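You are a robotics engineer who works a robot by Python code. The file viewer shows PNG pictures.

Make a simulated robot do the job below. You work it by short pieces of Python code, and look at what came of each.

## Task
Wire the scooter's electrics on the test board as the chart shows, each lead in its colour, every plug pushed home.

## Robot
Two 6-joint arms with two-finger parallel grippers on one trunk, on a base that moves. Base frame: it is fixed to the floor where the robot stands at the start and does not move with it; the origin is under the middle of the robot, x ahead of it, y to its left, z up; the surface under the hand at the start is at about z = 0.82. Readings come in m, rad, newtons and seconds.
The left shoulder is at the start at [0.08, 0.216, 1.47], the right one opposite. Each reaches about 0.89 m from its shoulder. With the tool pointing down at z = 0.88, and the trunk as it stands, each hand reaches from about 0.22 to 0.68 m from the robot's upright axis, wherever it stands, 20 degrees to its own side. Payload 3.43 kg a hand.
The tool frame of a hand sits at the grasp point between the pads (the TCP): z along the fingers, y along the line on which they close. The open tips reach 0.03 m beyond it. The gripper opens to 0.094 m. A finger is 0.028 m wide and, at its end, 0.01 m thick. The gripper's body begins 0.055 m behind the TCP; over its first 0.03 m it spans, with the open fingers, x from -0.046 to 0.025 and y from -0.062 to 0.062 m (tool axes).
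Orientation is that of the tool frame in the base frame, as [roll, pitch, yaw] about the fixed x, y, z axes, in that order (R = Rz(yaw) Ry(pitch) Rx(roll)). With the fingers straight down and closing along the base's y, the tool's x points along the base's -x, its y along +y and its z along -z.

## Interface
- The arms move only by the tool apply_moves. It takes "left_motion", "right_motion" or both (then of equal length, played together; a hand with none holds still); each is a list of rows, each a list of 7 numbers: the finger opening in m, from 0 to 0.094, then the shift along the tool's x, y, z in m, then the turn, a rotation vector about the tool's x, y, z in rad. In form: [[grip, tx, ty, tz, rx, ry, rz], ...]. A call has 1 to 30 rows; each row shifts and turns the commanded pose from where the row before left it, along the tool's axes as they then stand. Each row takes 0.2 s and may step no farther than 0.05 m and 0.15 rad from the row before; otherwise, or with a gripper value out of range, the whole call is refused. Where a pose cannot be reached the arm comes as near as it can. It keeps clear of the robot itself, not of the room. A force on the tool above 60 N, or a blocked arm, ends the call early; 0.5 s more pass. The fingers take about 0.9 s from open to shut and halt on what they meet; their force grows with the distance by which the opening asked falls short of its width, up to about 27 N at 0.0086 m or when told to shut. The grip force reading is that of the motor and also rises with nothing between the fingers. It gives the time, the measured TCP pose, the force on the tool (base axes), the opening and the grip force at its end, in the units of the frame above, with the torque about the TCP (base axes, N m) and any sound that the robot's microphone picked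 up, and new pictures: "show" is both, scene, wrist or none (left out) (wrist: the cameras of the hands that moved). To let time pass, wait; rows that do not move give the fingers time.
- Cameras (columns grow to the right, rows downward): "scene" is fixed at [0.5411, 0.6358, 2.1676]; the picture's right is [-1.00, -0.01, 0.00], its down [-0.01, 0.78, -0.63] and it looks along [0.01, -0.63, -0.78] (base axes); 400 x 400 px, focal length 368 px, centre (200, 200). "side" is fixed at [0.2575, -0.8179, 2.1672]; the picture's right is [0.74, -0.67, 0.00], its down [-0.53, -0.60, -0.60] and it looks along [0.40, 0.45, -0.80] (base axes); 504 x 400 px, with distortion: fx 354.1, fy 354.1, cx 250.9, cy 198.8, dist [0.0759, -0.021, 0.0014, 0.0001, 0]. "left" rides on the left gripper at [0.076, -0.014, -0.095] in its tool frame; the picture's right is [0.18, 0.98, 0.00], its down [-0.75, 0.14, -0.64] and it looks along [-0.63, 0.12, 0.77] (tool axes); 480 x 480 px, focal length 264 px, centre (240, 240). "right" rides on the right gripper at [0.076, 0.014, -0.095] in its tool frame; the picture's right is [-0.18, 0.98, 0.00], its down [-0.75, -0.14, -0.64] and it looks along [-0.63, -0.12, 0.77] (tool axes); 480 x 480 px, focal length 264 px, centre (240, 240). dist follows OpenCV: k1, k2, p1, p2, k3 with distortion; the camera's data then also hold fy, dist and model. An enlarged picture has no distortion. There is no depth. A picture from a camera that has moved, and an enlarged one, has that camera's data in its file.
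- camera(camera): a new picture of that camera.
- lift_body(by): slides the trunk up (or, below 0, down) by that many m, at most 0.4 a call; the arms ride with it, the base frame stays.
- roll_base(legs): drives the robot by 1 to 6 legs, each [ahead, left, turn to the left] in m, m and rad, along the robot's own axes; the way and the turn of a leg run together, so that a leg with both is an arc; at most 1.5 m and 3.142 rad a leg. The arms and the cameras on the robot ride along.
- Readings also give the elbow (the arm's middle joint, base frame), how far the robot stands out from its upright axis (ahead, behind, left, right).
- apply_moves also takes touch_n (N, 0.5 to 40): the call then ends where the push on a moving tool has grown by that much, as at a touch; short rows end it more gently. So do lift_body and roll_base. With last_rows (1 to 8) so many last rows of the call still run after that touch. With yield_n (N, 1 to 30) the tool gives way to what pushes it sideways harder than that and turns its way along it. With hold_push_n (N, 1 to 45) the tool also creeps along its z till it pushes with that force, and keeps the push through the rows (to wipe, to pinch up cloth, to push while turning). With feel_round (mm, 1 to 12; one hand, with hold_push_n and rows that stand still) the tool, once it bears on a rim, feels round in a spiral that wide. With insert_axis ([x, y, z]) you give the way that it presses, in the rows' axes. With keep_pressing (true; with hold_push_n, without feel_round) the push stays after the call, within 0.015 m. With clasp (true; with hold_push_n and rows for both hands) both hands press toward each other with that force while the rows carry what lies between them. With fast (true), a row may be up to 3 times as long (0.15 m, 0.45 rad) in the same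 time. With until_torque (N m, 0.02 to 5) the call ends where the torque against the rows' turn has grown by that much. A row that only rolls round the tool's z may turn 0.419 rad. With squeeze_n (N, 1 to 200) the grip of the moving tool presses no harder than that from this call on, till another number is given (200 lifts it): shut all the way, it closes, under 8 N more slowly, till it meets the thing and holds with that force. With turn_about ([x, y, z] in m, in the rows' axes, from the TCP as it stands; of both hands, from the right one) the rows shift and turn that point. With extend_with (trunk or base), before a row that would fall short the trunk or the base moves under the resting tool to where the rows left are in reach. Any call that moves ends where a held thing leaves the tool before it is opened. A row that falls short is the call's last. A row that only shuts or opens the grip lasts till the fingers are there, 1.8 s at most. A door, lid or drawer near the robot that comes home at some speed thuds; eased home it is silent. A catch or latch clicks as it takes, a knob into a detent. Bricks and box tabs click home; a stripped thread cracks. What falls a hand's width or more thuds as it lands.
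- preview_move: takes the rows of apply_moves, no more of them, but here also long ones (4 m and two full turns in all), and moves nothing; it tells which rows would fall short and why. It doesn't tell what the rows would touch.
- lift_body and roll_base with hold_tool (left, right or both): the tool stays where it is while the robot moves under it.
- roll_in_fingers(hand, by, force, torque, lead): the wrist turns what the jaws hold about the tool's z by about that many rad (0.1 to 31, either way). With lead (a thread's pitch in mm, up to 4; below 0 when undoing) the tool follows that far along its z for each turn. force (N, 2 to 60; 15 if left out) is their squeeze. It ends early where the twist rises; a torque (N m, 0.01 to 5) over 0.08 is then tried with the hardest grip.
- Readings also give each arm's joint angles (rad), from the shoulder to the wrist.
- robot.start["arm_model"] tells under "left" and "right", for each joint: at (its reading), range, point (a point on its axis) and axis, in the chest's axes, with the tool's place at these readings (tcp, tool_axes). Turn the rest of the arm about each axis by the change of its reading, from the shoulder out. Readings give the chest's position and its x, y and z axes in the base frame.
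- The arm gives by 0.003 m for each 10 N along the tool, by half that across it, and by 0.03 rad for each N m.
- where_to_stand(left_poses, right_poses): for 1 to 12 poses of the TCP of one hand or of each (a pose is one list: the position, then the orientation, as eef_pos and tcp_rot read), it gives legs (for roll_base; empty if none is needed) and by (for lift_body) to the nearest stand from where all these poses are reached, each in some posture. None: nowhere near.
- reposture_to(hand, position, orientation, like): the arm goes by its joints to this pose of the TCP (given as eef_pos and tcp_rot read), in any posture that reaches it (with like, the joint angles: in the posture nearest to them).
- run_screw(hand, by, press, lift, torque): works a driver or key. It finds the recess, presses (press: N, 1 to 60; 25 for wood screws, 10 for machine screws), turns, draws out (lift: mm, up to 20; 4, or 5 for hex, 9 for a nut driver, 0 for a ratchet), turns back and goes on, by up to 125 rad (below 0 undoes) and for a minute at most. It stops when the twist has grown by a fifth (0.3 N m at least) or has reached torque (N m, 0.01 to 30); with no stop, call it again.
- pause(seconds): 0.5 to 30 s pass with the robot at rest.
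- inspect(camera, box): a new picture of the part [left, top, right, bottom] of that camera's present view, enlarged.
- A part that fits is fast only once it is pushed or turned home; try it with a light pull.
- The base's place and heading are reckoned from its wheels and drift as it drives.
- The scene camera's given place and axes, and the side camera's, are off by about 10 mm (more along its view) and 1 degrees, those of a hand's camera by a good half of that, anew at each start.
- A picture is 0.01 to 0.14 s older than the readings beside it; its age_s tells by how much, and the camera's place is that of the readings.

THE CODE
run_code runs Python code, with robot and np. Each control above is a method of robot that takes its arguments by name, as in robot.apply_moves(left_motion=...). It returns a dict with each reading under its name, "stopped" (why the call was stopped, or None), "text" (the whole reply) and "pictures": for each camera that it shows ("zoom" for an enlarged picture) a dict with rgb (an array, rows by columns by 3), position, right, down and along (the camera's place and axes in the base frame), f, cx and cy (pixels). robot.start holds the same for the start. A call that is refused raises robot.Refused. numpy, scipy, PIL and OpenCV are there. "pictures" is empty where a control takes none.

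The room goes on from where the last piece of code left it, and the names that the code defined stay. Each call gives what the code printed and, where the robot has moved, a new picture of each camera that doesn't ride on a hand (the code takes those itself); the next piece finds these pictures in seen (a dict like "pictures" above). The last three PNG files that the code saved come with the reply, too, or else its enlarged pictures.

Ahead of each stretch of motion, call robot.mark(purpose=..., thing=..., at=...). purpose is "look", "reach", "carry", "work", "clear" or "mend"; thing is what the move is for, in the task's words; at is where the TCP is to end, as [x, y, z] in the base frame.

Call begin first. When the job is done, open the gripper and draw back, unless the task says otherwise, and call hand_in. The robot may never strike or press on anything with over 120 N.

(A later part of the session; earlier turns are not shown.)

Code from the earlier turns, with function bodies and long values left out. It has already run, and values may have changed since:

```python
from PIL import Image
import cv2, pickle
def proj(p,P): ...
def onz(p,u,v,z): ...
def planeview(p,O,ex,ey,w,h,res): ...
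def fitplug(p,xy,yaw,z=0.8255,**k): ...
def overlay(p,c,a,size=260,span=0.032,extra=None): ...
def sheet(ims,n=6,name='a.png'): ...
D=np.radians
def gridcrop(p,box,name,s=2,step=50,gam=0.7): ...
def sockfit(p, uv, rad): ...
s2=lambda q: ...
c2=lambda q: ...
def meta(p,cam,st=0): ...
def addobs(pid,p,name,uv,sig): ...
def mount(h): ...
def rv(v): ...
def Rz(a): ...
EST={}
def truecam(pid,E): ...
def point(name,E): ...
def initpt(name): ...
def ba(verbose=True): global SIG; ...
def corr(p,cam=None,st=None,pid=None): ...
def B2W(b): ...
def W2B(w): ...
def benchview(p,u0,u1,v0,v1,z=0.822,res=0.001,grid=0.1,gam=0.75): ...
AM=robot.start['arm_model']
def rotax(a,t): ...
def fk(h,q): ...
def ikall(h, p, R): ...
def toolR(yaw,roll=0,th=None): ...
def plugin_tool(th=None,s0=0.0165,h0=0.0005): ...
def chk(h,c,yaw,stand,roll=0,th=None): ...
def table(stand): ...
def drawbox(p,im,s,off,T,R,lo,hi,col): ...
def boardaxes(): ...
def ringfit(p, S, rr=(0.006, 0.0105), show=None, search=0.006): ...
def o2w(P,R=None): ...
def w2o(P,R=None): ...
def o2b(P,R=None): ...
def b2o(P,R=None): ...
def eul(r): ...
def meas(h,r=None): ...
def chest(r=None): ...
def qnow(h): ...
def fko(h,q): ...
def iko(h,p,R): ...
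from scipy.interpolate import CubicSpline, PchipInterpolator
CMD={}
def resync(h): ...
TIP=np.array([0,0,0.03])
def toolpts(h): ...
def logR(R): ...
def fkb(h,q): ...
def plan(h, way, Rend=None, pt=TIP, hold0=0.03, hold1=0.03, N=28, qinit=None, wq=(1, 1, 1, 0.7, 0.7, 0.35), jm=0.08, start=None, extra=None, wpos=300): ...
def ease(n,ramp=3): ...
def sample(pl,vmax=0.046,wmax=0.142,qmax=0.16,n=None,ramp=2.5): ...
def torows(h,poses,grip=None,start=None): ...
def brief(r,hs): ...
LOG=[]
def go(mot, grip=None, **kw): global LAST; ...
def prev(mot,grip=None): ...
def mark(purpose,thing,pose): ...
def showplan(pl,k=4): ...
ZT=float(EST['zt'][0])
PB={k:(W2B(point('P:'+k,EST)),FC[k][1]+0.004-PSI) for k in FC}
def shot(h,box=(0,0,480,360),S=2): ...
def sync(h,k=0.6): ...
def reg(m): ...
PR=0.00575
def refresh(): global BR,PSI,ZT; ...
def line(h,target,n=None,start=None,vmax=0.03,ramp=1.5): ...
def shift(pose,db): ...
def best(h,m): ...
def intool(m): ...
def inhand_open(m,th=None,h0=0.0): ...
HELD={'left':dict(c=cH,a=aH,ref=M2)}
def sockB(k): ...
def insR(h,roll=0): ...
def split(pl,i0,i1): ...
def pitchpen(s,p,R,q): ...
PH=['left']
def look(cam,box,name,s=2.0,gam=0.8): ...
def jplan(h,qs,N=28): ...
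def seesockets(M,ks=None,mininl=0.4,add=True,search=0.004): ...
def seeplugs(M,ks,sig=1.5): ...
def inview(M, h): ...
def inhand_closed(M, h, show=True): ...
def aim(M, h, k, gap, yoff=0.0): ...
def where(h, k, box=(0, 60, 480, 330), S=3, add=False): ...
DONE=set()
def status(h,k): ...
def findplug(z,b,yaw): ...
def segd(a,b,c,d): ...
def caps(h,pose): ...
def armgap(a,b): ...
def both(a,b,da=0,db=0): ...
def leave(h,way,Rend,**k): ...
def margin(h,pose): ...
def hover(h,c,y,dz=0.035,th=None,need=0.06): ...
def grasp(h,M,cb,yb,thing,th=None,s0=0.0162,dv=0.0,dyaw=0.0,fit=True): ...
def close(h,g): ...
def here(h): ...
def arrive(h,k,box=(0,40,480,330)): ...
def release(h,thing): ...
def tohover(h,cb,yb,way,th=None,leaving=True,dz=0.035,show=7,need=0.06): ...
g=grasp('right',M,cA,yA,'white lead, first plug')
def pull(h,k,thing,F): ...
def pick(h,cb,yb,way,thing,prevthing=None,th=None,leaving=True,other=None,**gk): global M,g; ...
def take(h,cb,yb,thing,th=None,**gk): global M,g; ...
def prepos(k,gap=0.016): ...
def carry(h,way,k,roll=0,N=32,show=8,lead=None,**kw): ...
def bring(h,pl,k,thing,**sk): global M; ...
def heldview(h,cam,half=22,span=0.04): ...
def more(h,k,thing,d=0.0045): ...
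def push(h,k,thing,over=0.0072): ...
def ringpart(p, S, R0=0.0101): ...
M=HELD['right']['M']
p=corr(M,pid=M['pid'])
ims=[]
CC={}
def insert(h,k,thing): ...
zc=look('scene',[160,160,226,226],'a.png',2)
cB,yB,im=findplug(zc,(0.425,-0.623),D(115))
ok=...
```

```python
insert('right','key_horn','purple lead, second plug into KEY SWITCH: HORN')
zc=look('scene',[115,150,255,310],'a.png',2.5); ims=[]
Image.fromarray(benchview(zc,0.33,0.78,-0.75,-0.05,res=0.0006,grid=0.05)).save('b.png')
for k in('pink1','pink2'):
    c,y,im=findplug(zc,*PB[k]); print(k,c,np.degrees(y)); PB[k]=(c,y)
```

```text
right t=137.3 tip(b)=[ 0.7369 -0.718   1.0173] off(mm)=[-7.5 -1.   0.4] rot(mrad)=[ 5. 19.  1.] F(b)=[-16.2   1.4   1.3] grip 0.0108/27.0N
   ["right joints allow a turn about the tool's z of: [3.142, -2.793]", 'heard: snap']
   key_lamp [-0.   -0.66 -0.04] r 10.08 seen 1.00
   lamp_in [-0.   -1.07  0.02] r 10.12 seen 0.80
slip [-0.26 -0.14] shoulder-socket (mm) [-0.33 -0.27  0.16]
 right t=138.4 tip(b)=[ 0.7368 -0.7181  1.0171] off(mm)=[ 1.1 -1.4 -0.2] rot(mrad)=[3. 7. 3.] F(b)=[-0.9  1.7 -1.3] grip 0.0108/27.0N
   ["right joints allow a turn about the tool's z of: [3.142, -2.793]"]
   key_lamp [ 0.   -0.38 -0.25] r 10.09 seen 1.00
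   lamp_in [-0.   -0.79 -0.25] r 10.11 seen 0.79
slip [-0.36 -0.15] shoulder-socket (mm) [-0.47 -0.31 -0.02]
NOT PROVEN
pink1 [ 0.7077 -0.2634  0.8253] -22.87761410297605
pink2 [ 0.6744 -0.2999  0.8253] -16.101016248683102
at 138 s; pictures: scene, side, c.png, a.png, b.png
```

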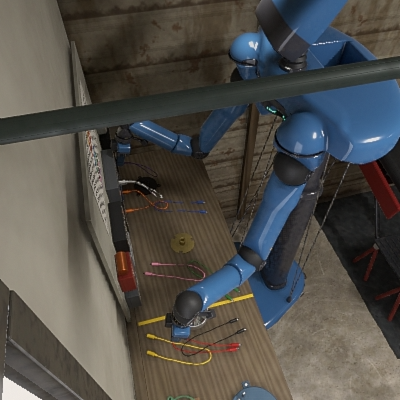

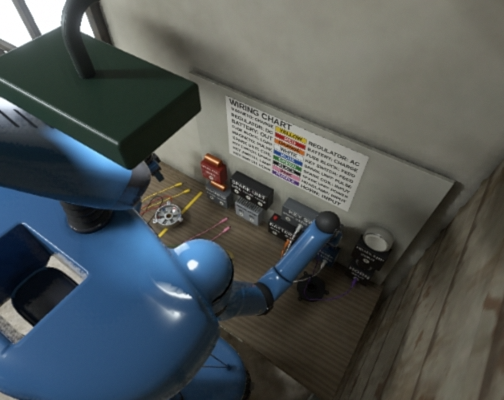

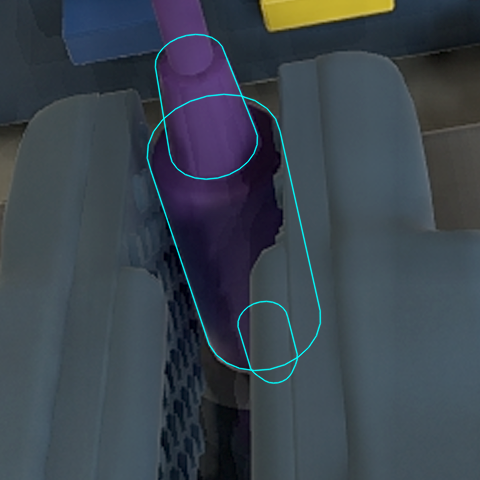

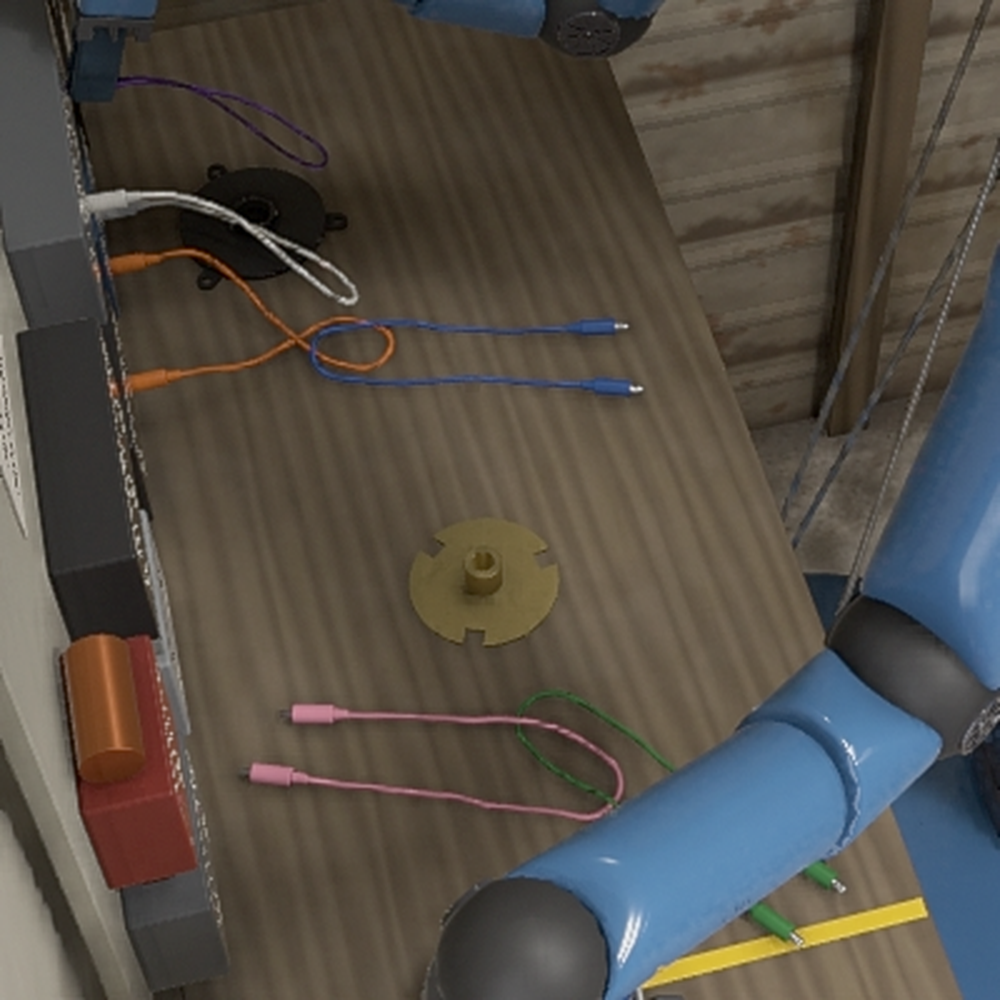

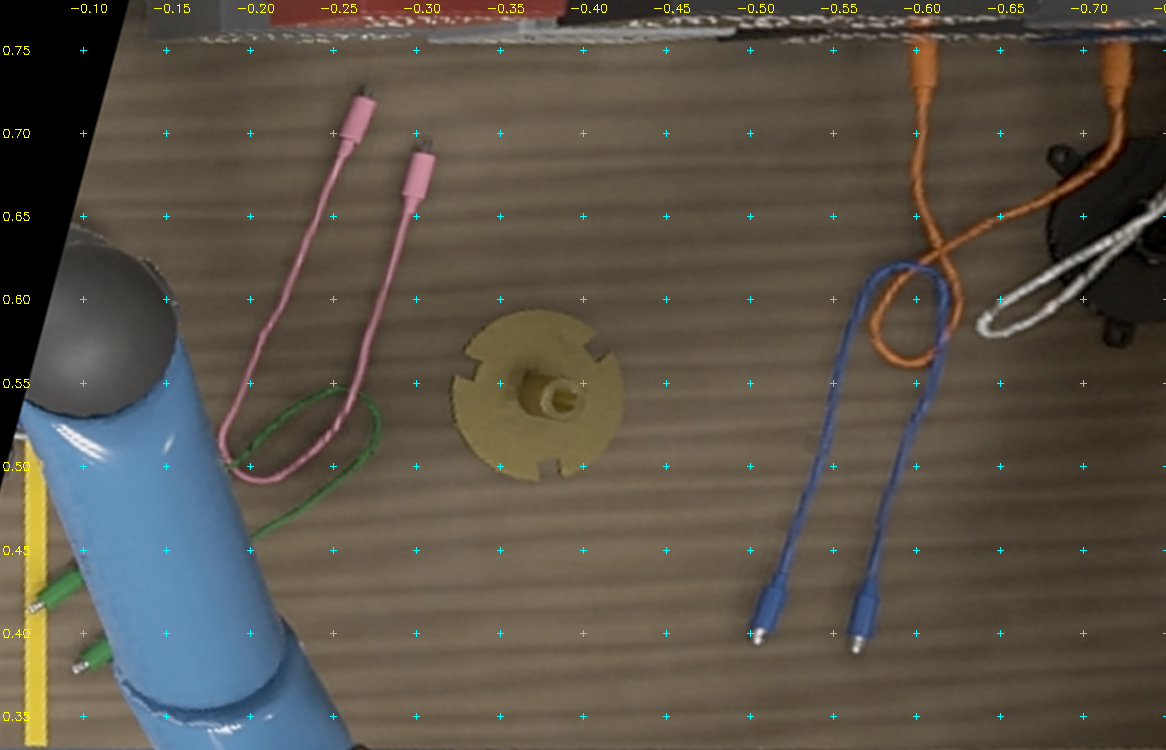

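```python
def pull(h,k,thing,F):
    T=shift(CMD[h],[(F[0]-4.0)/1950,np.clip(F[1]/4000,-0.001,0.001),np.clip(F[2]/5000,-0.001,0.001)]); mark('work',thing+': light pull',T)
    r=go({h:line(h,T,n=3)+[T,T]}); F=W2B(r[h+'_contact_force'])
    if F[0]<1.5:
        T=shift(T,[-0.0016,0,0]); r=go({h:[T,T,T]}); F=W2B(r[h+'_contact_force'])
    M,im,d=status(h,k); return F,d
T=shift(CMD['right'],[-0.002,0,0]); mark('work','purple lead, second plug: light pull',T); r=go({'right':[T,T,T]}); F=W2B(r['right_contact_force'])
assert F[0]>1.5; DONE.add('key_horn')
cA,yA=PB['pink2']
pick('right',cA,yA,[[0.66,-0.63,1.075],[0.65,-0.48,1.02],[0.655,-0.33,0.92]],'pink lead, first plug','purple lead, second plug',s0=0.017)
```

```text
right t=139.1 tip(b)=[ 0.7369 -0.718   1.017 ] off(mm)=[ 3.  -1.4 -0.4] rot(mrad)=[4. 2. 2.] F(b)=[ 4.3  2.5 -2.1] grip 0.0108/26.7N
   ["right joints allow a turn about the tool's z of: [3.142, -2.793]"]
plan right: len 0.57 err 0.000 jm 0.06 end q [-0.74  0.38  1.27 -0.25 -1.49  1.  ]
15
preview: every row is in reach
 right t=140.8 tip(b)=[ 0.7363 -0.7159  1.0162] off(mm)=[ 2.4  0.7 -1.2] rot(mrad)=[4. 2. 2.] F(b)=[0.1 0.1 0.5] grip 0.0296/0.0N
   ["right joints allow a turn about the tool's z of: [3.142, -2.793]"]
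 right t=144.1 tip(b)=[ 0.6673 -0.2977  0.8574] off(mm)=[-0.3  0.3 -1.2] rot(mrad)=[-1.  7. -2.] F(b)=[-0.7  0.3 -0.1] grip 0.0296/0.0N
   ["right joints allow a turn about the tool's z of: [1.92, -4.014]"]
   mag_charge [-0.   -0.38 -0.78] r 10.13 seen 1.00
   reg_ac [-0.   -0.53 -0.77] r 10.08 seen 1.00
   bat_charge [ 0.   -0.67 -0.69] r 10.16 seen 0.91
   bat_out [ 0.   -0.6  -0.58] r 10.13 seen 0.42
plug [ 0.6737 -0.3004  0.8253] -15.1 moved [-0.7 -0.5 -0. ] 1.0
margin 0.639
 right t=147.1 tip(b)=[ 0.6721 -0.2996  0.823 ] off(mm)=[ 1.8 -0.2  3.4] rot(mrad)=[ 1. -2. -1.] F(b)=[-0.5 -1.3  0.8] grip 0.0295/0.0N
   ["right joints allow a turn about the tool's z of: [1.92, -4.014]", "stopped in row 12 (right hand): the force on the tool changed by as much as was asked; the commanded pose now lies on the row's line, as far along as the tool got"]
corner above bench (mm) -0.46
seat [-0.68  0.39 -0.27]
 right t=148.1 tip(b)=[ 0.671  -0.3011  0.824 ] off(mm)=[-1.1 -1.5  1. ] rot(mrad)=[0. 0. 0.] F(b)=[0.2 0.5 2.2] grip 0.0104/26.9N
   ["right joints allow a turn about the tool's z of: [1.92, -4.014]"]
after closing [-0.85 -0.11]
at 148 s; pictures: scene, side, b.png, a.png
```

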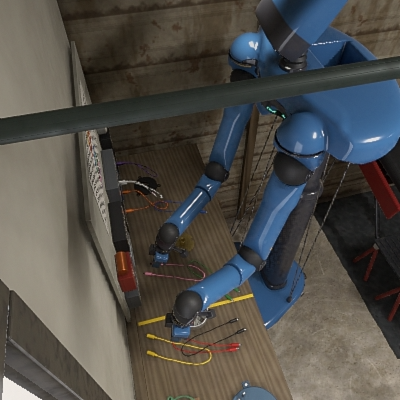

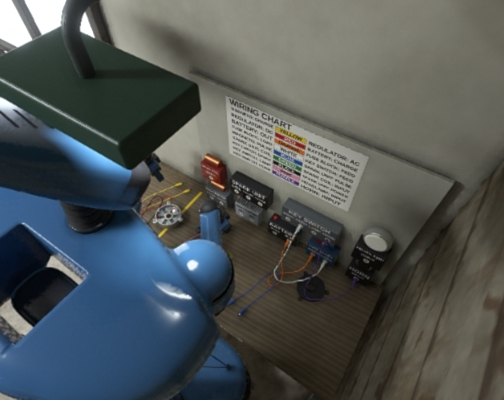

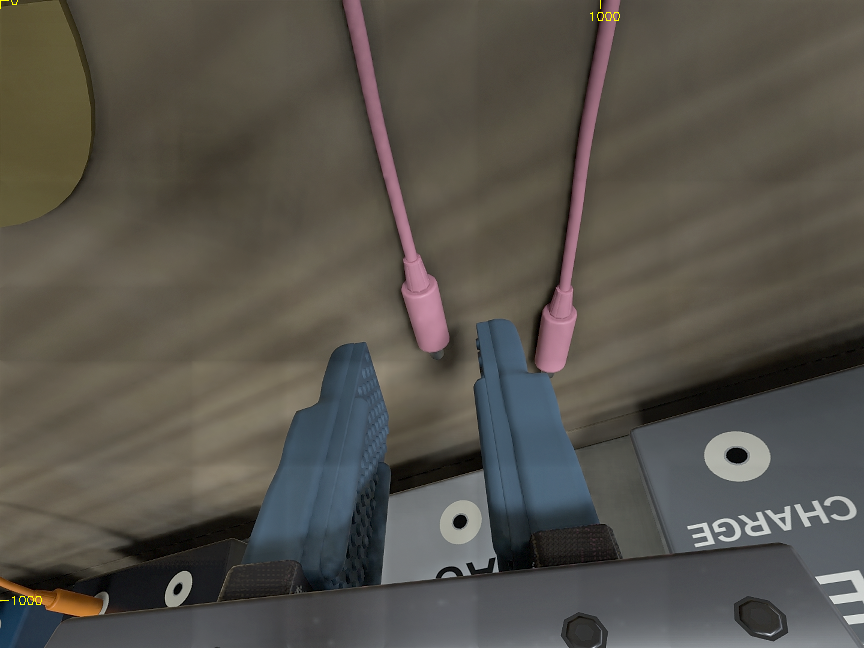

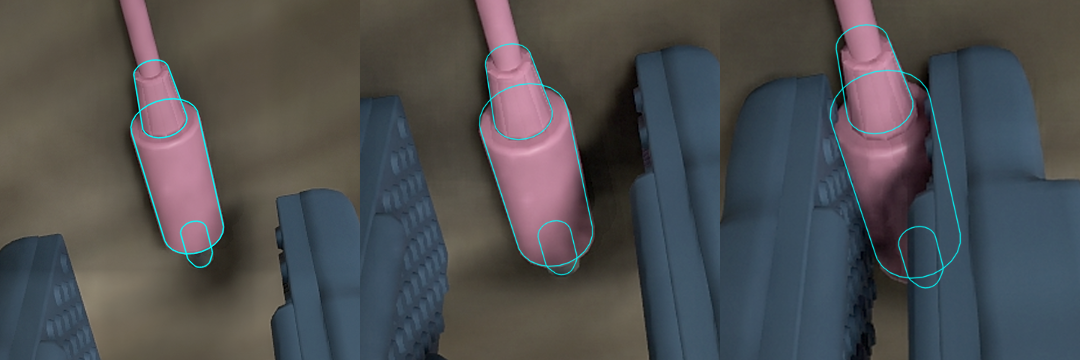

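```python
c=here('right')
PL1=carry('right',[c+[-0.004,0.001,0.04],[0.61,-0.28,1.03],[0.555,-0.265,1.22],[0.545,-0.27,1.32],[0.53,-0.36,1.36],[0.52,-0.52,1.36],[0.50,-0.66,1.34],[0.505,-0.70,1.28],[0.59,-0.79,1.15],[0.655,-0.855,1.05]],'lamp_in',N=48,show=2,wpos=100,hold0=0.02)
```

```text
plan right: len 1.40 err 0.003 jm 0.08 end q [ 0.55  0.49  1.59  0.16 -1.83 -0.51]
   tip [ 0.672 -0.3    0.824] z [ 0.28 -0.08 -0.96] x [-0.92  0.25 -0.29] q [-0.73  0.39  1.14 -0.25 -1.36  1.  ] elb [ 0.36 -0.49  1.1 ]
   tip [ 0.665 -0.299  0.881] z [ 0.4  -0.23 -0.89] x [-0.89  0.11 -0.44] q [-0.84  0.38  1.29 -0.47 -1.54  0.96] elb [ 0.35 -0.48  1.1 ]
   tip [ 0.646 -0.293  0.936] z [ 0.52 -0.33 -0.79] x [-0.84 -0.   -0.55] q [-0.95  0.36  1.41 -0.66 -1.68  0.91] elb [ 0.33 -0.47  1.09]
   tip [ 0.624 -0.285  0.989] z [ 0.62 -0.39 -0.68] x [-0.76 -0.09 -0.64] q [-1.05  0.35  1.52 -0.85 -1.78  0.86] elb [ 0.32 -0.46  1.09]
   tip [ 0.604 -0.279  1.043] z [ 0.71 -0.41 -0.57] x [-0.67 -0.14 -0.73] q [-1.14  0.34  1.62 -1.02 -1.84  0.81] elb [ 0.3  -0.46  1.09]
   tip [ 0.586 -0.273  1.098] z [ 0.79 -0.41 -0.45] x [-0.56 -0.17 -0.81] q [-1.22  0.34  1.71 -1.19 -1.87  0.75] elb [ 0.29 -0.45  1.09]
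   tip [ 0.569 -0.268  1.153] z [ 0.85 -0.4  -0.34] x [-0.44 -0.18 -0.88] q [-1.29  0.35  1.8  -1.34 -1.87  0.7 ] elb [ 0.28 -0.45  1.09]
   tip [ 0.556 -0.266  1.21 ] z [ 0.9  -0.38 -0.23] x [-0.32 -0.17 -0.93] q [-1.33  0.37  1.88 -1.47 -1.82  0.64] elb [ 0.28 -0.44  1.09]
   tip [ 0.551 -0.266  1.268] z [ 0.93 -0.36 -0.12] x [-0.19 -0.17 -0.97] q [-1.36  0.4   1.94 -1.58 -1.75  0.57] elb [ 0.27 -0.43  1.1 ]
   tip [ 0.543 -0.276  1.324] z [ 0.93 -0.36 -0.01] x [-0.07 -0.17 -0.98] q [-1.38  0.43  2.01 -1.68 -1.67  0.51] elb [ 0.27 -0.42  1.11]
   tip [ 0.535 -0.324  1.352] z [ 0.88 -0.47  0.06] x [-0.02 -0.17 -0.99] q [-1.35  0.42  2.1  -1.81 -1.67  0.45] elb [ 0.28 -0.42  1.1 ]
   tip [ 0.529 -0.382  1.358] z [ 0.8  -0.6   0.08] x [-0.03 -0.18 -0.98] q [-1.3   0.37  2.18 -1.91 -1.69  0.39] elb [ 0.28 -0.44  1.09]
   tip [ 0.525 -0.44   1.358] z [ 0.69 -0.72  0.1 ] x [-0.07 -0.2  -0.98] q [-1.22  0.32  2.25 -1.99 -1.71  0.33] elb [ 0.29 -0.46  1.09]
   tip [ 0.522 -0.499  1.358] z [ 0.56 -0.82  0.1 ] x [-0.12 -0.21 -0.97] q [-1.11  0.28  2.32 -2.04 -1.72  0.26] elb [ 0.3  -0.48  1.08]
   tip [ 0.515 -0.557  1.356] z [ 0.42 -0.9   0.1 ] x [-0.19 -0.2  -0.96] q [-0.97  0.24  2.38 -2.07 -1.72  0.2 ] elb [ 0.3  -0.5   1.08]
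   tip [ 0.505 -0.615  1.35 ] z [ 0.28 -0.96  0.08] x [-0.27 -0.16 -0.95] q [-0.82  0.2   2.44 -2.06 -1.73  0.13] elb [ 0.31 -0.52  1.07]
   tip [ 0.499 -0.666  1.33 ] z [ 0.16 -0.99  0.02] x [-0.38 -0.08 -0.92] q [-0.65  0.15  2.47 -1.99 -1.77  0.07] elb [ 0.31 -0.54  1.07]
   tip [ 0.504 -0.699  1.284] z [ 0.1  -0.99 -0.1 ] x [-0.54  0.03 -0.84] q [-0.52  0.1   2.45 -1.85 -1.87 -0.  ] elb [ 0.3  -0.56  1.06]
   tip [ 0.52  -0.729  1.237] z [ 0.06 -0.97 -0.23] x [-0.69  0.12 -0.71] q [-0.37  0.08  2.41 -1.66 -1.92 -0.08] elb [ 0.3  -0.58  1.06]
   tip [ 0.55  -0.757  1.197] z [ 0.07 -0.93 -0.36] x [-0.8   0.16 -0.58] q [-0.22  0.1   2.34 -1.42 -1.93 -0.15] elb [ 0.3  -0.58  1.06]
   tip [ 0.582 -0.784  1.157] z [ 0.08 -0.86 -0.5 ] x [-0.87  0.18 -0.45] q [-0.07  0.14  2.26 -1.17 -1.92 -0.22] elb [ 0.32 -0.59  1.07]
   tip [ 0.608 -0.814  1.115] z [ 0.08 -0.75 -0.66] x [-0.93  0.18 -0.33] q [ 0.09  0.2   2.16 -0.9  -1.93 -0.3 ] elb [ 0.34 -0.61  1.07]
   tip [ 0.635 -0.843  1.071] z [ 0.09 -0.58 -0.81] x [-0.96  0.16 -0.22] q [ 0.25  0.27  2.02 -0.61 -1.93 -0.37] elb [ 0.36 -0.63  1.08]
   tip [ 0.67  -0.863  1.029] z [ 0.14 -0.33 -0.93] x [-0.98  0.08 -0.18] q [ 0.41  0.37  1.82 -0.25 -1.9  -0.44] elb [ 0.38 -0.67  1.09]
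   tip [ 0.721 -0.868  1.017] z [ 0.29  0.   -0.96] x [-0.96 -0.   -0.29] q [ 0.55  0.49  1.59  0.16 -1.83 -0.51] elb [ 0.4  -0.71  1.12]
at 148 s; pictures: none, as the robot has not moved
```

```python
def pseg(p,a,b):
    t=np.clip((p-a)@(b-a)/((b-a)@(b-a)),0,1); return np.linalg.norm(p-a-t*(b-a))
OBST={}
def setobst(h,pose=None):
    o='left' if h=='right' else 'right'; c,Q=chest()
    L=[(o2b(a),o2b(b),r) for a,b,r in caps(o,pose or CMD[o])]
    L+=[(o2b(c+Q@[0.0,-0.13,z]),o2b(c+Q@[0.0,0.13,z]),0.12) for z in(0.08,-0.06)]
    OBST[h]=L; OBST['cQ']=o2b(c,Q)
def selfpen(h,p,R,q,m=0.05):
    cb,Qb=OBST['cQ']; P=fk(h,q)[3]@Qb.T+cb; t,_=mount(h)
    pts=[(P[2],0.055),(0.5*(P[2]+P[4]),0.045),(P[4],0.042),(p-R[:,2]*0.11,0.055),(p+R@t,0.025),(p+R@TIP,0.02)]
    out=[100*max(0,m+r+r2-pseg(x,a,b)) for x,r in pts for a,b,r2 in OBST[h]]
    out.append(100*max(0,0.03+0.025+0.06-pseg(p+R@t,P[1],P[2]))); out.append(100*max(0,0.02+0.025+0.045-pseg(p+R@t,P[2],P[4])))
    return np.array(out)
def pitchpen(s,p,R,q):
    a=R@HELD[PH[0]]['a']; return np.r_[10*max(-a[2]-0.25,0),selfpen(PH[0],p,R,q)]
setobst('right')
PL1=carry('right',[c+[-0.004,0.001,0.04],[0.61,-0.28,1.03],[0.555,-0.265,1.22],[0.545,-0.27,1.32],[0.53,-0.36,1.36],[0.52,-0.52,1.36],[0.50,-0.66,1.34],[0.505,-0.70,1.28],[0.59,-0.79,1.15],[0.655,-0.855,1.05]],'lamp_in',N=48,show=3,wpos=100,hold0=0.02)
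print([round(selfpen('right',*fkb('right',q)[:2],q).max()/100,3) for q in PL1['Q'][::3]])
```

```text
plan right: len 1.40 err 0.004 jm 0.08 end q [ 0.55  0.49  1.59  0.16 -1.83 -0.51]
   tip [ 0.672 -0.3    0.824] z [ 0.28 -0.08 -0.96] x [-0.92  0.25 -0.29] q [-0.73  0.39  1.14 -0.25 -1.36  1.  ] elb [ 0.36 -0.49  1.1 ]
   tip [ 0.656 -0.296  0.909] z [ 0.12  0.14 -0.98] x [-0.98  0.17 -0.09] q [-0.62  0.36  1.47  0.05 -1.66  0.78] elb [ 0.37 -0.51  1.09]
   tip [ 0.623 -0.285  0.99 ] z [-0.01  0.39 -0.92] x [-1.   -0.07 -0.02] q [-0.54  0.33  1.74  0.37 -1.84  0.58] elb [ 0.37 -0.52  1.09]
   tip [ 0.593 -0.276  1.072] z [-0.08  0.62 -0.78] x [-0.94 -0.31 -0.14] q [-0.46  0.32  1.93  0.68 -1.92  0.43] elb [ 0.37 -0.54  1.09]
   tip [ 0.567 -0.268  1.154] z [-0.15  0.78 -0.6 ] x [-0.81 -0.45 -0.38] q [-0.4   0.33  2.06  0.98 -1.92  0.28] elb [ 0.38 -0.54  1.09]
   tip [ 0.551 -0.265  1.239] z [-0.19  0.9  -0.4 ] x [-0.63 -0.42 -0.65] q [-0.35  0.38  2.14  1.24 -1.83  0.14] elb [ 0.39 -0.55  1.1 ]
   tip [ 0.541 -0.277  1.324] z [-0.24  0.96 -0.16] x [-0.45 -0.26 -0.86] q [-0.28  0.43  2.19  1.47 -1.7  -0.01] elb [ 0.41 -0.55  1.11]
   tip [ 0.53  -0.351  1.357] z [-0.27  0.96 -0.04] x [-0.29 -0.12 -0.95] q [-0.08  0.41  2.24  1.74 -1.7  -0.16] elb [ 0.41 -0.59  1.1 ]
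   tip [ 0.524 -0.439  1.358] z [-0.22  0.98  0.04] x [-0.18 -0.   -0.98] q [ 0.18  0.35  2.27  1.96 -1.74 -0.3 ] elb [ 0.39 -0.63  1.09]
   tip [ 0.519 -0.526  1.357] z [-0.08  0.99  0.12] x [-0.06  0.12 -0.99] q [ 0.46  0.29  2.27  2.12 -1.76 -0.44] elb [ 0.36 -0.66  1.08]
   tip [ 0.506 -0.612  1.35 ] z [0.11 0.97 0.2 ] x [ 0.07  0.19 -0.98] q [ 0.76  0.23  2.25  2.23 -1.78 -0.57] elb [ 0.32 -0.68  1.08]
   tip [ 0.502 -0.682  1.309] z [0.37 0.91 0.2 ] x [ 0.09  0.18 -0.98] q [ 1.    0.16  2.18  2.18 -1.85 -0.66] elb [ 0.28 -0.68  1.07]
   tip [ 0.522 -0.727  1.237] z [0.58 0.81 0.06] x [-0.08  0.13 -0.99] q [ 1.1   0.11  2.1   1.94 -1.93 -0.71] elb [ 0.27 -0.67  1.06]
   tip [ 0.568 -0.77   1.176] z [ 0.71  0.68 -0.18] x [-0.32  0.08 -0.94] q [ 1.08  0.15  2.03  1.59 -1.92 -0.7 ] elb [ 0.27 -0.68  1.07]
   tip [ 0.61  -0.813  1.113] z [ 0.69  0.53 -0.49] x [-0.59  0.03 -0.81] q [ 0.99  0.23  1.95  1.19 -1.93 -0.65] elb [ 0.3  -0.7   1.08]
   tip [ 0.652 -0.854  1.049] z [ 0.53  0.32 -0.79] x [-0.84  0.03 -0.55] q [ 0.82  0.34  1.81  0.7  -1.92 -0.59] elb [ 0.34 -0.72  1.09]
   tip [ 0.721 -0.868  1.017] z [ 0.29  0.   -0.96] x [-0.96 -0.   -0.29] q [ 0.55  0.49  1.59  0.16 -1.83 -0.51] elb [ 0.4  -0.71  1.12]
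[np.float64(0.0), np.float64(0.0), np.float64(0.0), np.float64(0.0), np.float64(0.0), np.float64(0.0), np.float64(0.0), np.float64(0.0), np.float64(0.0), np.float64(0.0), np.float64(0.0), np.float64(0.0), np.float64(0.0), np.float64(0.0), np.float64(0.0), np.float64(0.0), np.float64(0.0)]
at 148 s; pictures: none, as the robot has not moved
```

```python
def selfpen(h,p,R,q,m=0.05):
    cb,Qb=OBST['cQ']; P=fk(h,q)[3]@Qb.T+cb; t,_=mount(h)
    pts=[(P[2],0.055),(0.5*(P[2]+P[4]),0.045),(P[4],0.042),(p-R[:,2]*0.11,0.055),(p+R@t,0.025),(p+R@TIP,0.02)]
    out=[100*max(0,m+r+r2-pseg(x,a,b)) for x,r in pts for a,b,r2 in OBST[h]]
    out+=[200*max(0,-0.93+r-x[1]) for x,r in pts]+[200*max(0,x[0]+r-0.76) for x,r in pts[:3]]
    out.append(100*max(0,0.03+0.025+0.06-pseg(p+R@t,P[1],P[2]))); out.append(100*max(0,0.02+0.025+0.045-pseg(p+R@t,P[2],P[4])))
    return np.array(out)
def showplan(pl,k=4):
    for i,q in list(enumerate(pl['Q']))[::k]:
        p,R,P=fkb(pl['h'],q); print('  %2d tip'%i,(p+R@TIP).round(3),'z',R[:,2].round(2),'x',R[:,0].round(2),'q',q.round(2),'wr',o2b(P[4]).round(2))
PL1=carry('right',[c+[-0.004,0.001,0.04],[0.61,-0.28,1.03],[0.555,-0.265,1.22],[0.545,-0.27,1.32],[0.53,-0.36,1.36],[0.52,-0.52,1.36],[0.50,-0.66,1.34],[0.505,-0.70,1.28],[0.59,-0.79,1.15],[0.655,-0.855,1.05]],'lamp_in',N=48,show=3,wpos=100,hold0=0.02)
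print([float(round(selfpen('right',*fkb('right',q)[:2],q).max()/100,3)) for q in PL1['Q'][::3]])
# where is the side wall: its foot on the bench in the side picture
z=look('side',[310,250,420,400],'a.png',1.6)
```

```text
plan right: len 1.40 err 0.031 jm 0.06 end q [ 0.55  0.49  1.59  0.16 -1.83 -0.51]
   0 tip [ 0.672 -0.3    0.824] z [ 0.28 -0.08 -0.96] x [-0.92  0.25 -0.29] q [-0.73  0.39  1.14 -0.25 -1.36  1.  ] wr [ 0.6  -0.28  1.05]
   3 tip [ 0.656 -0.296  0.909] z [ 0.33 -0.04 -0.94] x [-0.94 -0.12 -0.32] q [-0.76  0.32  1.51 -0.25 -1.6   0.58] wr [ 0.58 -0.29  1.13]
   6 tip [ 0.623 -0.286  0.989] z [ 0.39  0.06 -0.92] x [-0.78 -0.5  -0.37] q [-0.81  0.26  1.84 -0.24 -1.75  0.16] wr [ 0.53 -0.3   1.2 ]
   9 tip [ 0.595 -0.277  1.071] z [ 0.48  0.19 -0.85] x [-0.45 -0.78 -0.43] q [-0.87  0.23  2.12 -0.25 -1.84 -0.26] wr [ 0.48 -0.32  1.27]
  12 tip [ 0.569 -0.27   1.154] z [ 0.59  0.31 -0.74] x [-0.06 -0.9  -0.42] q [-0.94  0.25  2.34 -0.31 -1.89 -0.65] wr [ 0.43 -0.34  1.33]
  15 tip [ 0.554 -0.267  1.24 ] z [ 0.72  0.35 -0.59] x [ 0.2  -0.93 -0.31] q [-1.05  0.34  2.48 -0.49 -1.93 -0.99] wr [ 0.38 -0.35  1.38]
  18 tip [ 0.563 -0.277  1.321] z [ 0.88  0.15 -0.46] x [ 0.1  -0.99 -0.14] q [-1.19  0.53  2.42 -0.92 -1.94 -1.24] wr [ 0.36 -0.31  1.43]
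  21 tip [ 0.553 -0.365  1.357] z [ 0.77 -0.57 -0.29] x [-0.55 -0.82  0.15] q [-1.24  0.61  2.15 -1.72 -1.94 -1.33] wr [ 0.37 -0.23  1.42]
  24 tip [ 0.523 -0.441  1.361] z [ 0.4  -0.92  0.02] x [-0.89 -0.38  0.24] q [-1.11  0.5   2.02 -2.16 -1.92 -1.31] wr [ 0.43 -0.23  1.36]
  27 tip [ 0.517 -0.527  1.36 ] z [ 0.09 -0.98  0.17] x [-0.98 -0.06  0.18] q [-0.88  0.39  2.07 -2.3  -1.87 -1.25] wr [ 0.5  -0.3   1.32]
  30 tip [ 0.503 -0.614  1.353] z [-0.11 -0.97  0.2 ] x [-0.99  0.13  0.1 ] q [-0.65  0.28  2.18 -2.29 -1.83 -1.17] wr [ 0.53 -0.38  1.31]
  33 tip [ 0.499 -0.684  1.311] z [-0.16 -0.98  0.11] x [-0.98  0.17  0.1 ] q [-0.47  0.18  2.25 -2.12 -1.86 -1.08] wr [ 0.54 -0.45  1.29]
  36 tip [ 0.519 -0.729  1.24 ] z [-0.11 -0.99 -0.08] x [-0.98  0.09  0.17] q [-0.34  0.1   2.24 -1.82 -1.93 -0.98] wr [ 0.54 -0.5   1.26]
  39 tip [ 0.566 -0.771  1.179] z [-0.02 -0.94 -0.33] x [-0.99 -0.03  0.15] q [-0.17  0.13  2.19 -1.44 -1.92 -0.86] wr [ 0.57 -0.55  1.26]
  42 tip [ 0.608 -0.815  1.116] z [ 0.02 -0.8  -0.6 ] x [-1.   -0.07  0.07] q [ 0.05  0.21  2.1  -1.01 -1.93 -0.75] wr [ 0.6  -0.63  1.26]
  45 tip [ 0.652 -0.855  1.05 ] z [ 0.07 -0.5  -0.86] x [-1.   -0.06 -0.05] q [ 0.31  0.32  1.91 -0.5  -1.92 -0.63] wr [ 0.63 -0.74  1.25]
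  48 tip [ 0.721 -0.868  1.017] z [ 0.29  0.   -0.96] x [-0.96 -0.   -0.29] q [ 0.55  0.49  1.59  0.16 -1.83 -0.51] wr [ 0.65 -0.87  1.24]
[0.0, 0.0, 0.0, 0.0, 0.0, 0.0, 0.019, 0.017, 0.0, 0.0, 0.0, 0.0, 0.0, 0.0, 0.0, 0.0, 0.0]
at 148 s; pictures: a.png
```

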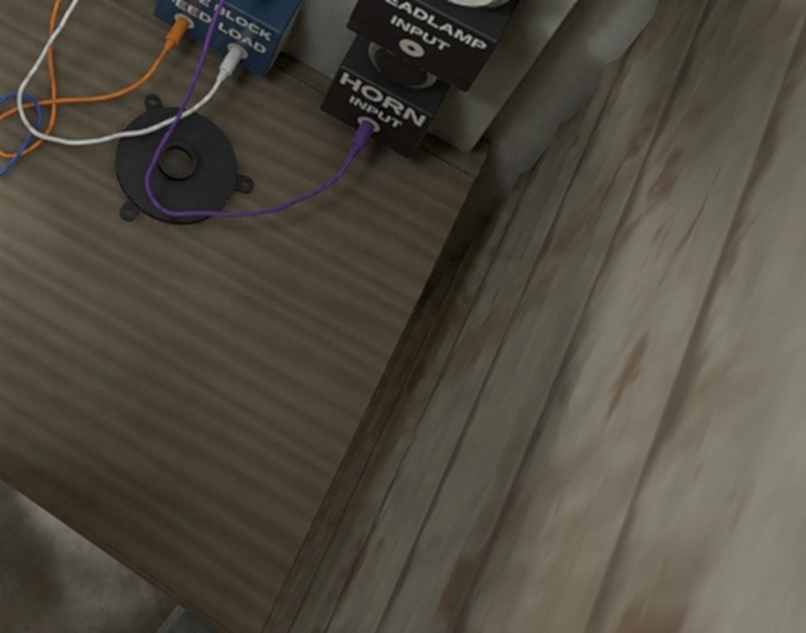

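```python
def plan(h,way,Rend=None,pt=TIP,hold0=0.03,hold1=0.03,N=28,qinit=None,wq=(1,1,1,0.7,0.7,0.35),jm=0.08,start=None,extra=None,wpos=300,qmid=None):
    p0,R0=o2b(*(start or CMD[h])); q0=iko(h,*(start or CMD[h]))[0]
    if start is None: assert abs(q0-qnow(h)).max()<0.15,(q0,qnow(h))
    W=np.vstack([p0+R0@pt,way]); d=np.linalg.norm(np.diff(W,axis=0),axis=1); t=np.r_[0,np.cumsum(d)]
    sp=PchipInterpolator(t,W) if len(W)>2 else (lambda s:W[0]+np.outer(s/t[-1],W[1]-W[0]))
    ss=np.linspace(0,t[-1],400); X=sp(ss); al=np.r_[0,np.cumsum(np.linalg.norm(np.diff(X,axis=0),axis=1))]
    s=np.linspace(0,al[-1],N+1); X=np.stack([np.interp(s,al,X[:,i]) for i in range(3)],1)
    lim=AM[h]['lim']; wq=np.array(wq); q1=None
    if Rend is not None:
        q1,rm=iko(h,*b2o(W[-1]-Rend@pt,Rend)); assert q1 is not None,('out of reach',rm)
        assert np.minimum(q1-lim[:,0],lim[:,1]-q1).min()>0.005,('joint limit',q1)
    qe=q1 if q1 is not None else (qinit if qinit is not None else q0)
    K=[(0,q0)]+list(qmid or [])+[(1,qe)]
    Q=np.stack([np.interp(np.linspace(0,1,N+1),[k[0] for k in K],[k[1][j] for k in K]) for j in range(6)],1); TP=toolpts(h)
    c,Qc=chest(); cb,Qb=o2b(c,Qc); free=list(range(1,N if q1 is not None else N+1))
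    def kres(i,q):
        p,R,A,P=fk(h,q); p=cb+Qb@p; R=Qb@R; r=[(p+R@pt-X[i])*wpos]
        w0=np.exp(-(s[i]/max(hold0,1e-6))**2); w1=np.exp(-((s[-1]-s[i])/max(hold1,1e-6))**2) if Rend is not None else 0
        r.append(logR(R@R0.T)*8*w0 if w0>1e-3 else np.zeros(3)); r.append(logR(R@Rend.T)*8*w1 if w1>1e-3 else np.zeros(3))
        m=jm*min(1,0.3+min(s[i],s[-1]-s[i] if q1 is not None else 9)/0.1)
        r.append(30*(np.maximum(lim[:,0]+m+[0,0,0.3,0,0,0]-q,0)+np.maximum(q-lim[:,1]+m,0)))
        T=p+TP@R.T; r.append(200*np.maximum(ZT+0.06-T[:,2],0)); r.append(200*np.maximum(T[:,0]-np.where((T[:,2]<1.2)&(T[:,1]<-0.09),0.75,0.785),0))
        if extra: r.append(extra(s[i]/s[-1],p,R,q))
        return np.concatenate(r)
    n=len(free); D1=np.diff(np.eye(N+1),axis=0)*np.sqrt(N)*0.6; D2=np.diff(np.eye(N+1),2,axis=0)*N**1.5*0.06; DD=np.vstack([D1,D2])
    H0=np.kron(DD.T@DD,np.diag(wq**2)); fi=np.concatenate([np.arange(6)+6*i for i in free])
    def total(Q): return Q.ravel()@H0@Q.ravel()+sum((kres(i,Q[i])**2).sum() for i in free)
    lam=10.0; cur=total(Q)
    for it in range(80):
        H=H0.copy(); g=H0@Q.ravel()
        for i in free:
            r=kres(i,Q[i]); J=np.stack([(kres(i,Q[i]+1e-6*e)-r)/1e-6 for e in np.eye(6)],1); H[6*i:6*i+6,6*i:6*i+6]+=J.T@J; g[6*i:6*i+6]+=J.T@r
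        for k in range(10):
            dx=-np.linalg.solve(H[np.ix_(fi,fi)]+lam*np.eye(6*n),g[fi]); Q2=Q.copy(); Q2.ravel()[fi]+=dx; c2=total(Q2)
            if c2<cur: break
            lam*=4
        if c2>=cur: break
        done=cur-c2<1e-4*cur and lam<2; Q=Q2; cur=c2; lam=max(lam/4,1e-3)
        if done: break
    err=max(np.linalg.norm(kres(i,Q[i])[:3])/wpos for i in free)
    print('plan %s: len %.2f err %.3f jm %.2f cost %.1f'%(h,s[-1],err,np.minimum(Q-lim[:,0],lim[:,1]-Q).min(),cur),'end q',Q[-1].round(2))
    return dict(h=h,Q=Q,start=start or CMD[h],end=None if Rend is None else b2o(W[-1]-Rend@pt,Rend))
PL1=carry('right',[c+[-0.004,0.001,0.04],[0.61,-0.28,1.03],[0.555,-0.265,1.22],[0.545,-0.27,1.32],[0.53,-0.36,1.36],[0.51,-0.52,1.355],[0.495,-0.63,1.335],[0.495,-0.66,1.28],[0.58,-0.668,1.15],[0.65,-0.664,1.055]],'key_lamp',N=48,show=3,wpos=100,hold0=0.02,
  qmid=[(0.4,[-0.28,0.43,2.19,1.47,-1.7,0]),(0.7,[0.76,0.23,2.25,2.2,-1.78,-0.5])])
print([float(round(selfpen('right',*fkb('right',q)[:2],q).max()/100,3)) for q in PL1['Q'][::3]])
```

```text
plan right: len 1.33 err 0.003 jm 0.08 cost 16.2 end q [ 0.12  0.31  1.89  0.05 -1.9  -0.13]
   0 tip [ 0.672 -0.3    0.824] z [ 0.28 -0.08 -0.96] x [-0.92  0.25 -0.29] q [-0.73  0.39  1.14 -0.25 -1.36  1.  ] wr [ 0.6  -0.28  1.05]
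   3 tip [ 0.657 -0.296  0.905] z [ 0.12  0.12 -0.98] x [-0.98  0.18 -0.1 ] q [-0.63  0.36  1.46  0.03 -1.65  0.79] wr [ 0.63 -0.32  1.14]
   6 tip [ 0.626 -0.286  0.982] z [ 0.    0.36 -0.93] x [-1.   -0.05 -0.02] q [-0.55  0.33  1.71  0.33 -1.83  0.6 ] wr [ 0.63 -0.37  1.2 ]
   9 tip [ 0.598 -0.277  1.059] z [-0.07  0.58 -0.81] x [-0.95 -0.28 -0.12] q [-0.48  0.32  1.9   0.63 -1.92  0.44] wr [ 0.61 -0.41  1.25]
  12 tip [ 0.572 -0.269  1.137] z [-0.13  0.75 -0.65] x [-0.83 -0.43 -0.34] q [-0.42  0.32  2.05  0.91 -1.92  0.29] wr [ 0.6  -0.45  1.29]
  15 tip [ 0.554 -0.265  1.217] z [-0.17  0.88 -0.45] x [-0.66 -0.44 -0.61] q [-0.37  0.35  2.14  1.16 -1.85  0.15] wr [ 0.59 -0.47  1.32]
  18 tip [ 0.546 -0.268  1.299] z [-0.2   0.95 -0.23] x [-0.48 -0.3  -0.83] q [-0.31  0.41  2.19  1.38 -1.72  0.01] wr [ 0.59 -0.49  1.35]
  21 tip [ 0.535 -0.32   1.351] z [-0.23  0.97 -0.06] x [-0.32 -0.13 -0.94] q [-0.17  0.41  2.25  1.63 -1.66 -0.14] wr [ 0.59 -0.55  1.36]
  24 tip [ 0.524 -0.402  1.357] z [-0.21  0.98  0.02] x [-0.19 -0.02 -0.98] q [ 0.07  0.34  2.3   1.86 -1.7  -0.29] wr [ 0.57 -0.63  1.35]
  27 tip [ 0.514 -0.484  1.354] z [-0.12  0.99  0.1 ] x [-0.07  0.09 -0.99] q [ 0.34  0.27  2.32  2.04 -1.73 -0.43] wr [ 0.54 -0.72  1.33]
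  30 tip [ 0.503 -0.566  1.349] z [0.05 0.98 0.18] x [ 0.05  0.18 -0.98] q [ 0.63  0.2   2.31  2.17 -1.75 -0.55] wr [ 0.49 -0.8   1.31]
  33 tip [ 0.495 -0.64   1.32 ] z [0.29 0.93 0.23] x [ 0.1   0.2  -0.97] q [ 0.91  0.11  2.27  2.2  -1.81 -0.65] wr [ 0.43 -0.86  1.27]
  36 tip [ 0.506 -0.663  1.245] z [0.47 0.87 0.1 ] x [-0.05  0.14 -0.99] q [ 1.01  0.01  2.22  2.   -1.92 -0.7 ] wr [ 0.39 -0.87  1.22]
  39 tip [ 0.554 -0.667  1.179] z [ 0.58  0.8  -0.16] x [-0.32  0.04 -0.95] q [ 0.92  0.    2.21  1.63 -1.92 -0.66] wr [ 0.42 -0.85  1.22]
  42 tip [ 0.603 -0.667  1.112] z [ 0.56  0.67 -0.49] x [-0.6  -0.08 -0.8 ] q [ 0.73  0.05  2.19  1.19 -1.92 -0.56] wr [ 0.47 -0.82  1.23]
  45 tip [ 0.654 -0.664  1.046] z [ 0.43  0.43 -0.79] x [-0.84 -0.12 -0.52] q [ 0.46  0.14  2.09  0.67 -1.93 -0.39] wr [ 0.55 -0.77  1.23]
  48 tip [ 0.721 -0.661  1.017] z [ 0.29 -0.   -0.96] x [-0.96 -0.   -0.29] q [ 0.12  0.31  1.89  0.05 -1.9  -0.13] wr [ 0.65 -0.66  1.24]
[0.0, 0.0, 0.0, 0.0, 0.0, 0.0, 0.0, 0.0, 0.0, 0.0, 0.0, 0.0, 0.0, 0.0, 0.0, 0.001, 0.0]
at 148 s; pictures: none, as the robot has not moved
```

```python
ps=sample(split(PL1,0,20),vmax=0.04); print(len(ps),armgap([CMD['left']]*len(ps),ps).min()); pv=prev({'right':ps})
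if 'every row' in pv['text']:
    mark('carry','pink lead, first plug',ps[-1]); r=go({'right':ps}); sync('right',0.4)
    zc=look('scene',[120,170,270,320],'a.png',2.5); zs=look('side',[130,130,290,280],'b.png',2)
```

```text
19 0.19
preview: every row is in reach
 right t=150.0 tip(b)=[ 0.6201 -0.2833  1.004 ] off(mm)=[  75.7   28.  -312.5] rot(mrad)=[-1048.   798.  -816.] F(b)=[ 0.  -0.6  0.8] grip 0.0001/21.0N
   ["right joints allow a turn about the tool's z of: [2.443, -3.491]", 'heard: thud', 'stopped in row 8 (right hand): the held thing left the tool; the commanded pose is now the measured one']
at 150 s; pictures: scene, side, a.png, b.png
```

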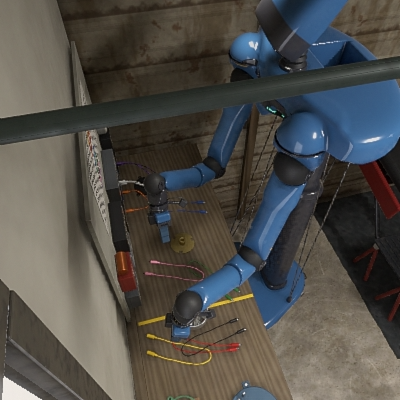

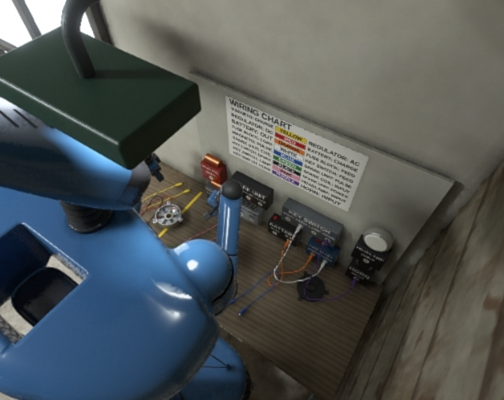

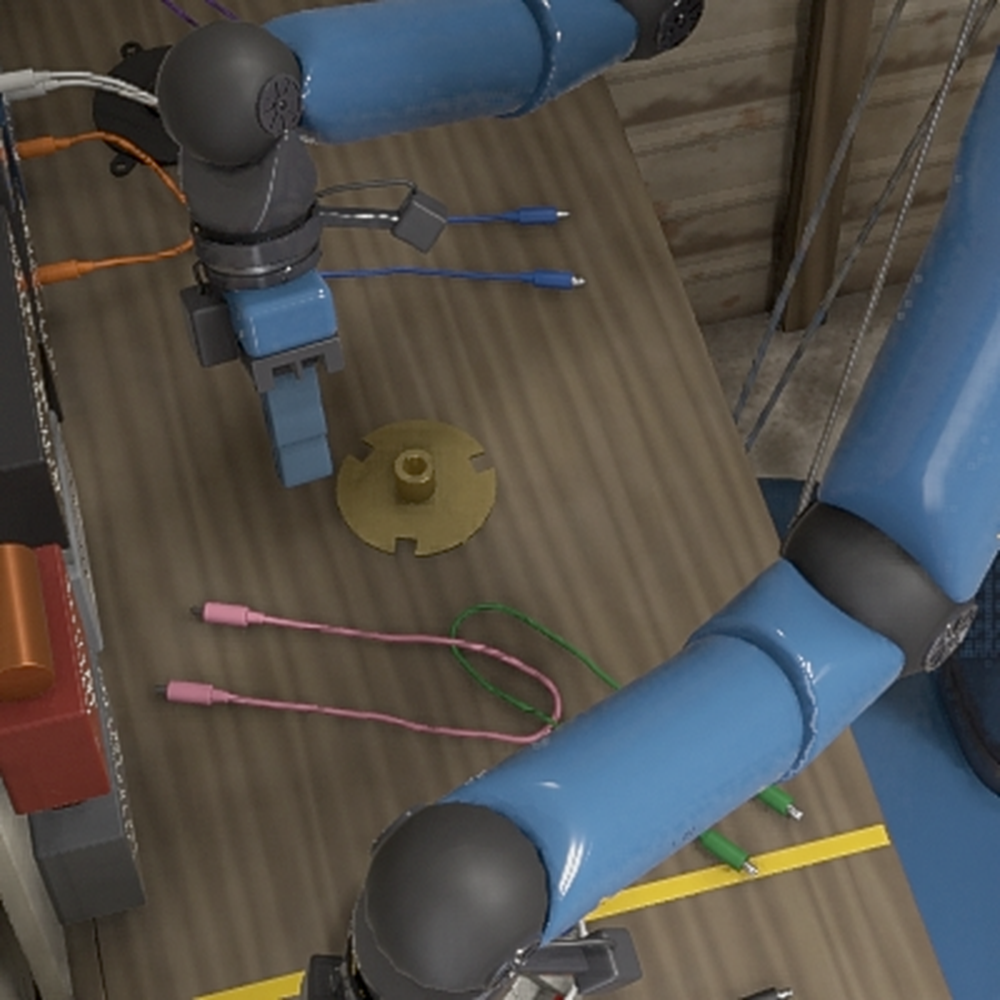

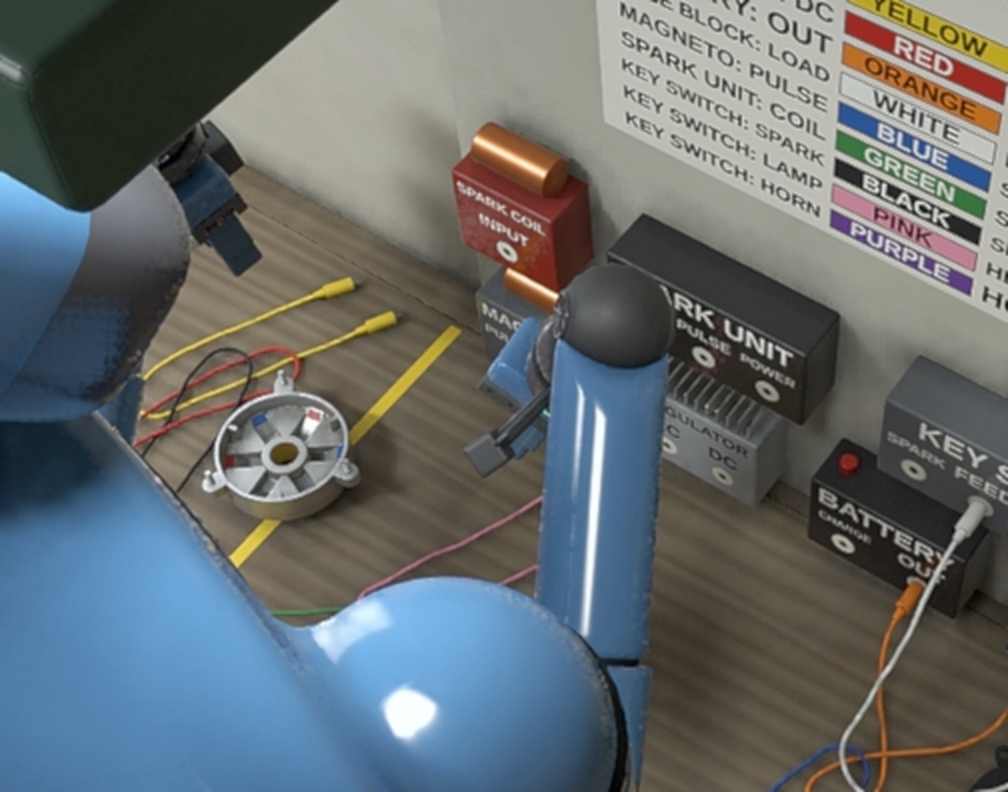

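```python
H=HELD['right']
a=overlay(intool(g['M1']),H['c'],H['a'],size=700,span=0.026); b=overlay(intool(H['ref']),H['c'],H['a'],size=700,span=0.026)
sheet([a,b],2,'a.png')
M=shot('right',(0,0,480,360),2); gridcrop(M,(0,0,960,720),'b.png',1,1000)
zc=look('scene',[130,235,196,301],'c.png',2)
for l in LOG[-5:]: print(l['time'],l['right_grip_width'],l['right_grasp_force'],l['right_contact_force'],l['right_wrist_torque'])
```

```text
140.8 0.0296 0.0 [0.1, 0.1, 0.5] [0.0, -0.01, 0.01]
144.1 0.0296 0.0 [-0.8, 0.1, -0.1] [0.01, -0.03, -0.02]
147.1 0.0295 0.0 [-0.2, -1.4, 0.8] [-0.01, 0.0, 0.0]
148.1 0.0104 26.9 [0.1, 0.5, 2.2] [0.02, 0.0, 0.01]
150.0 0.0001 21.0 [0.2, -0.6, 0.8] [0.02, 0.03, 0.0]
at 150 s; pictures: a.png, b.png, c.png
```

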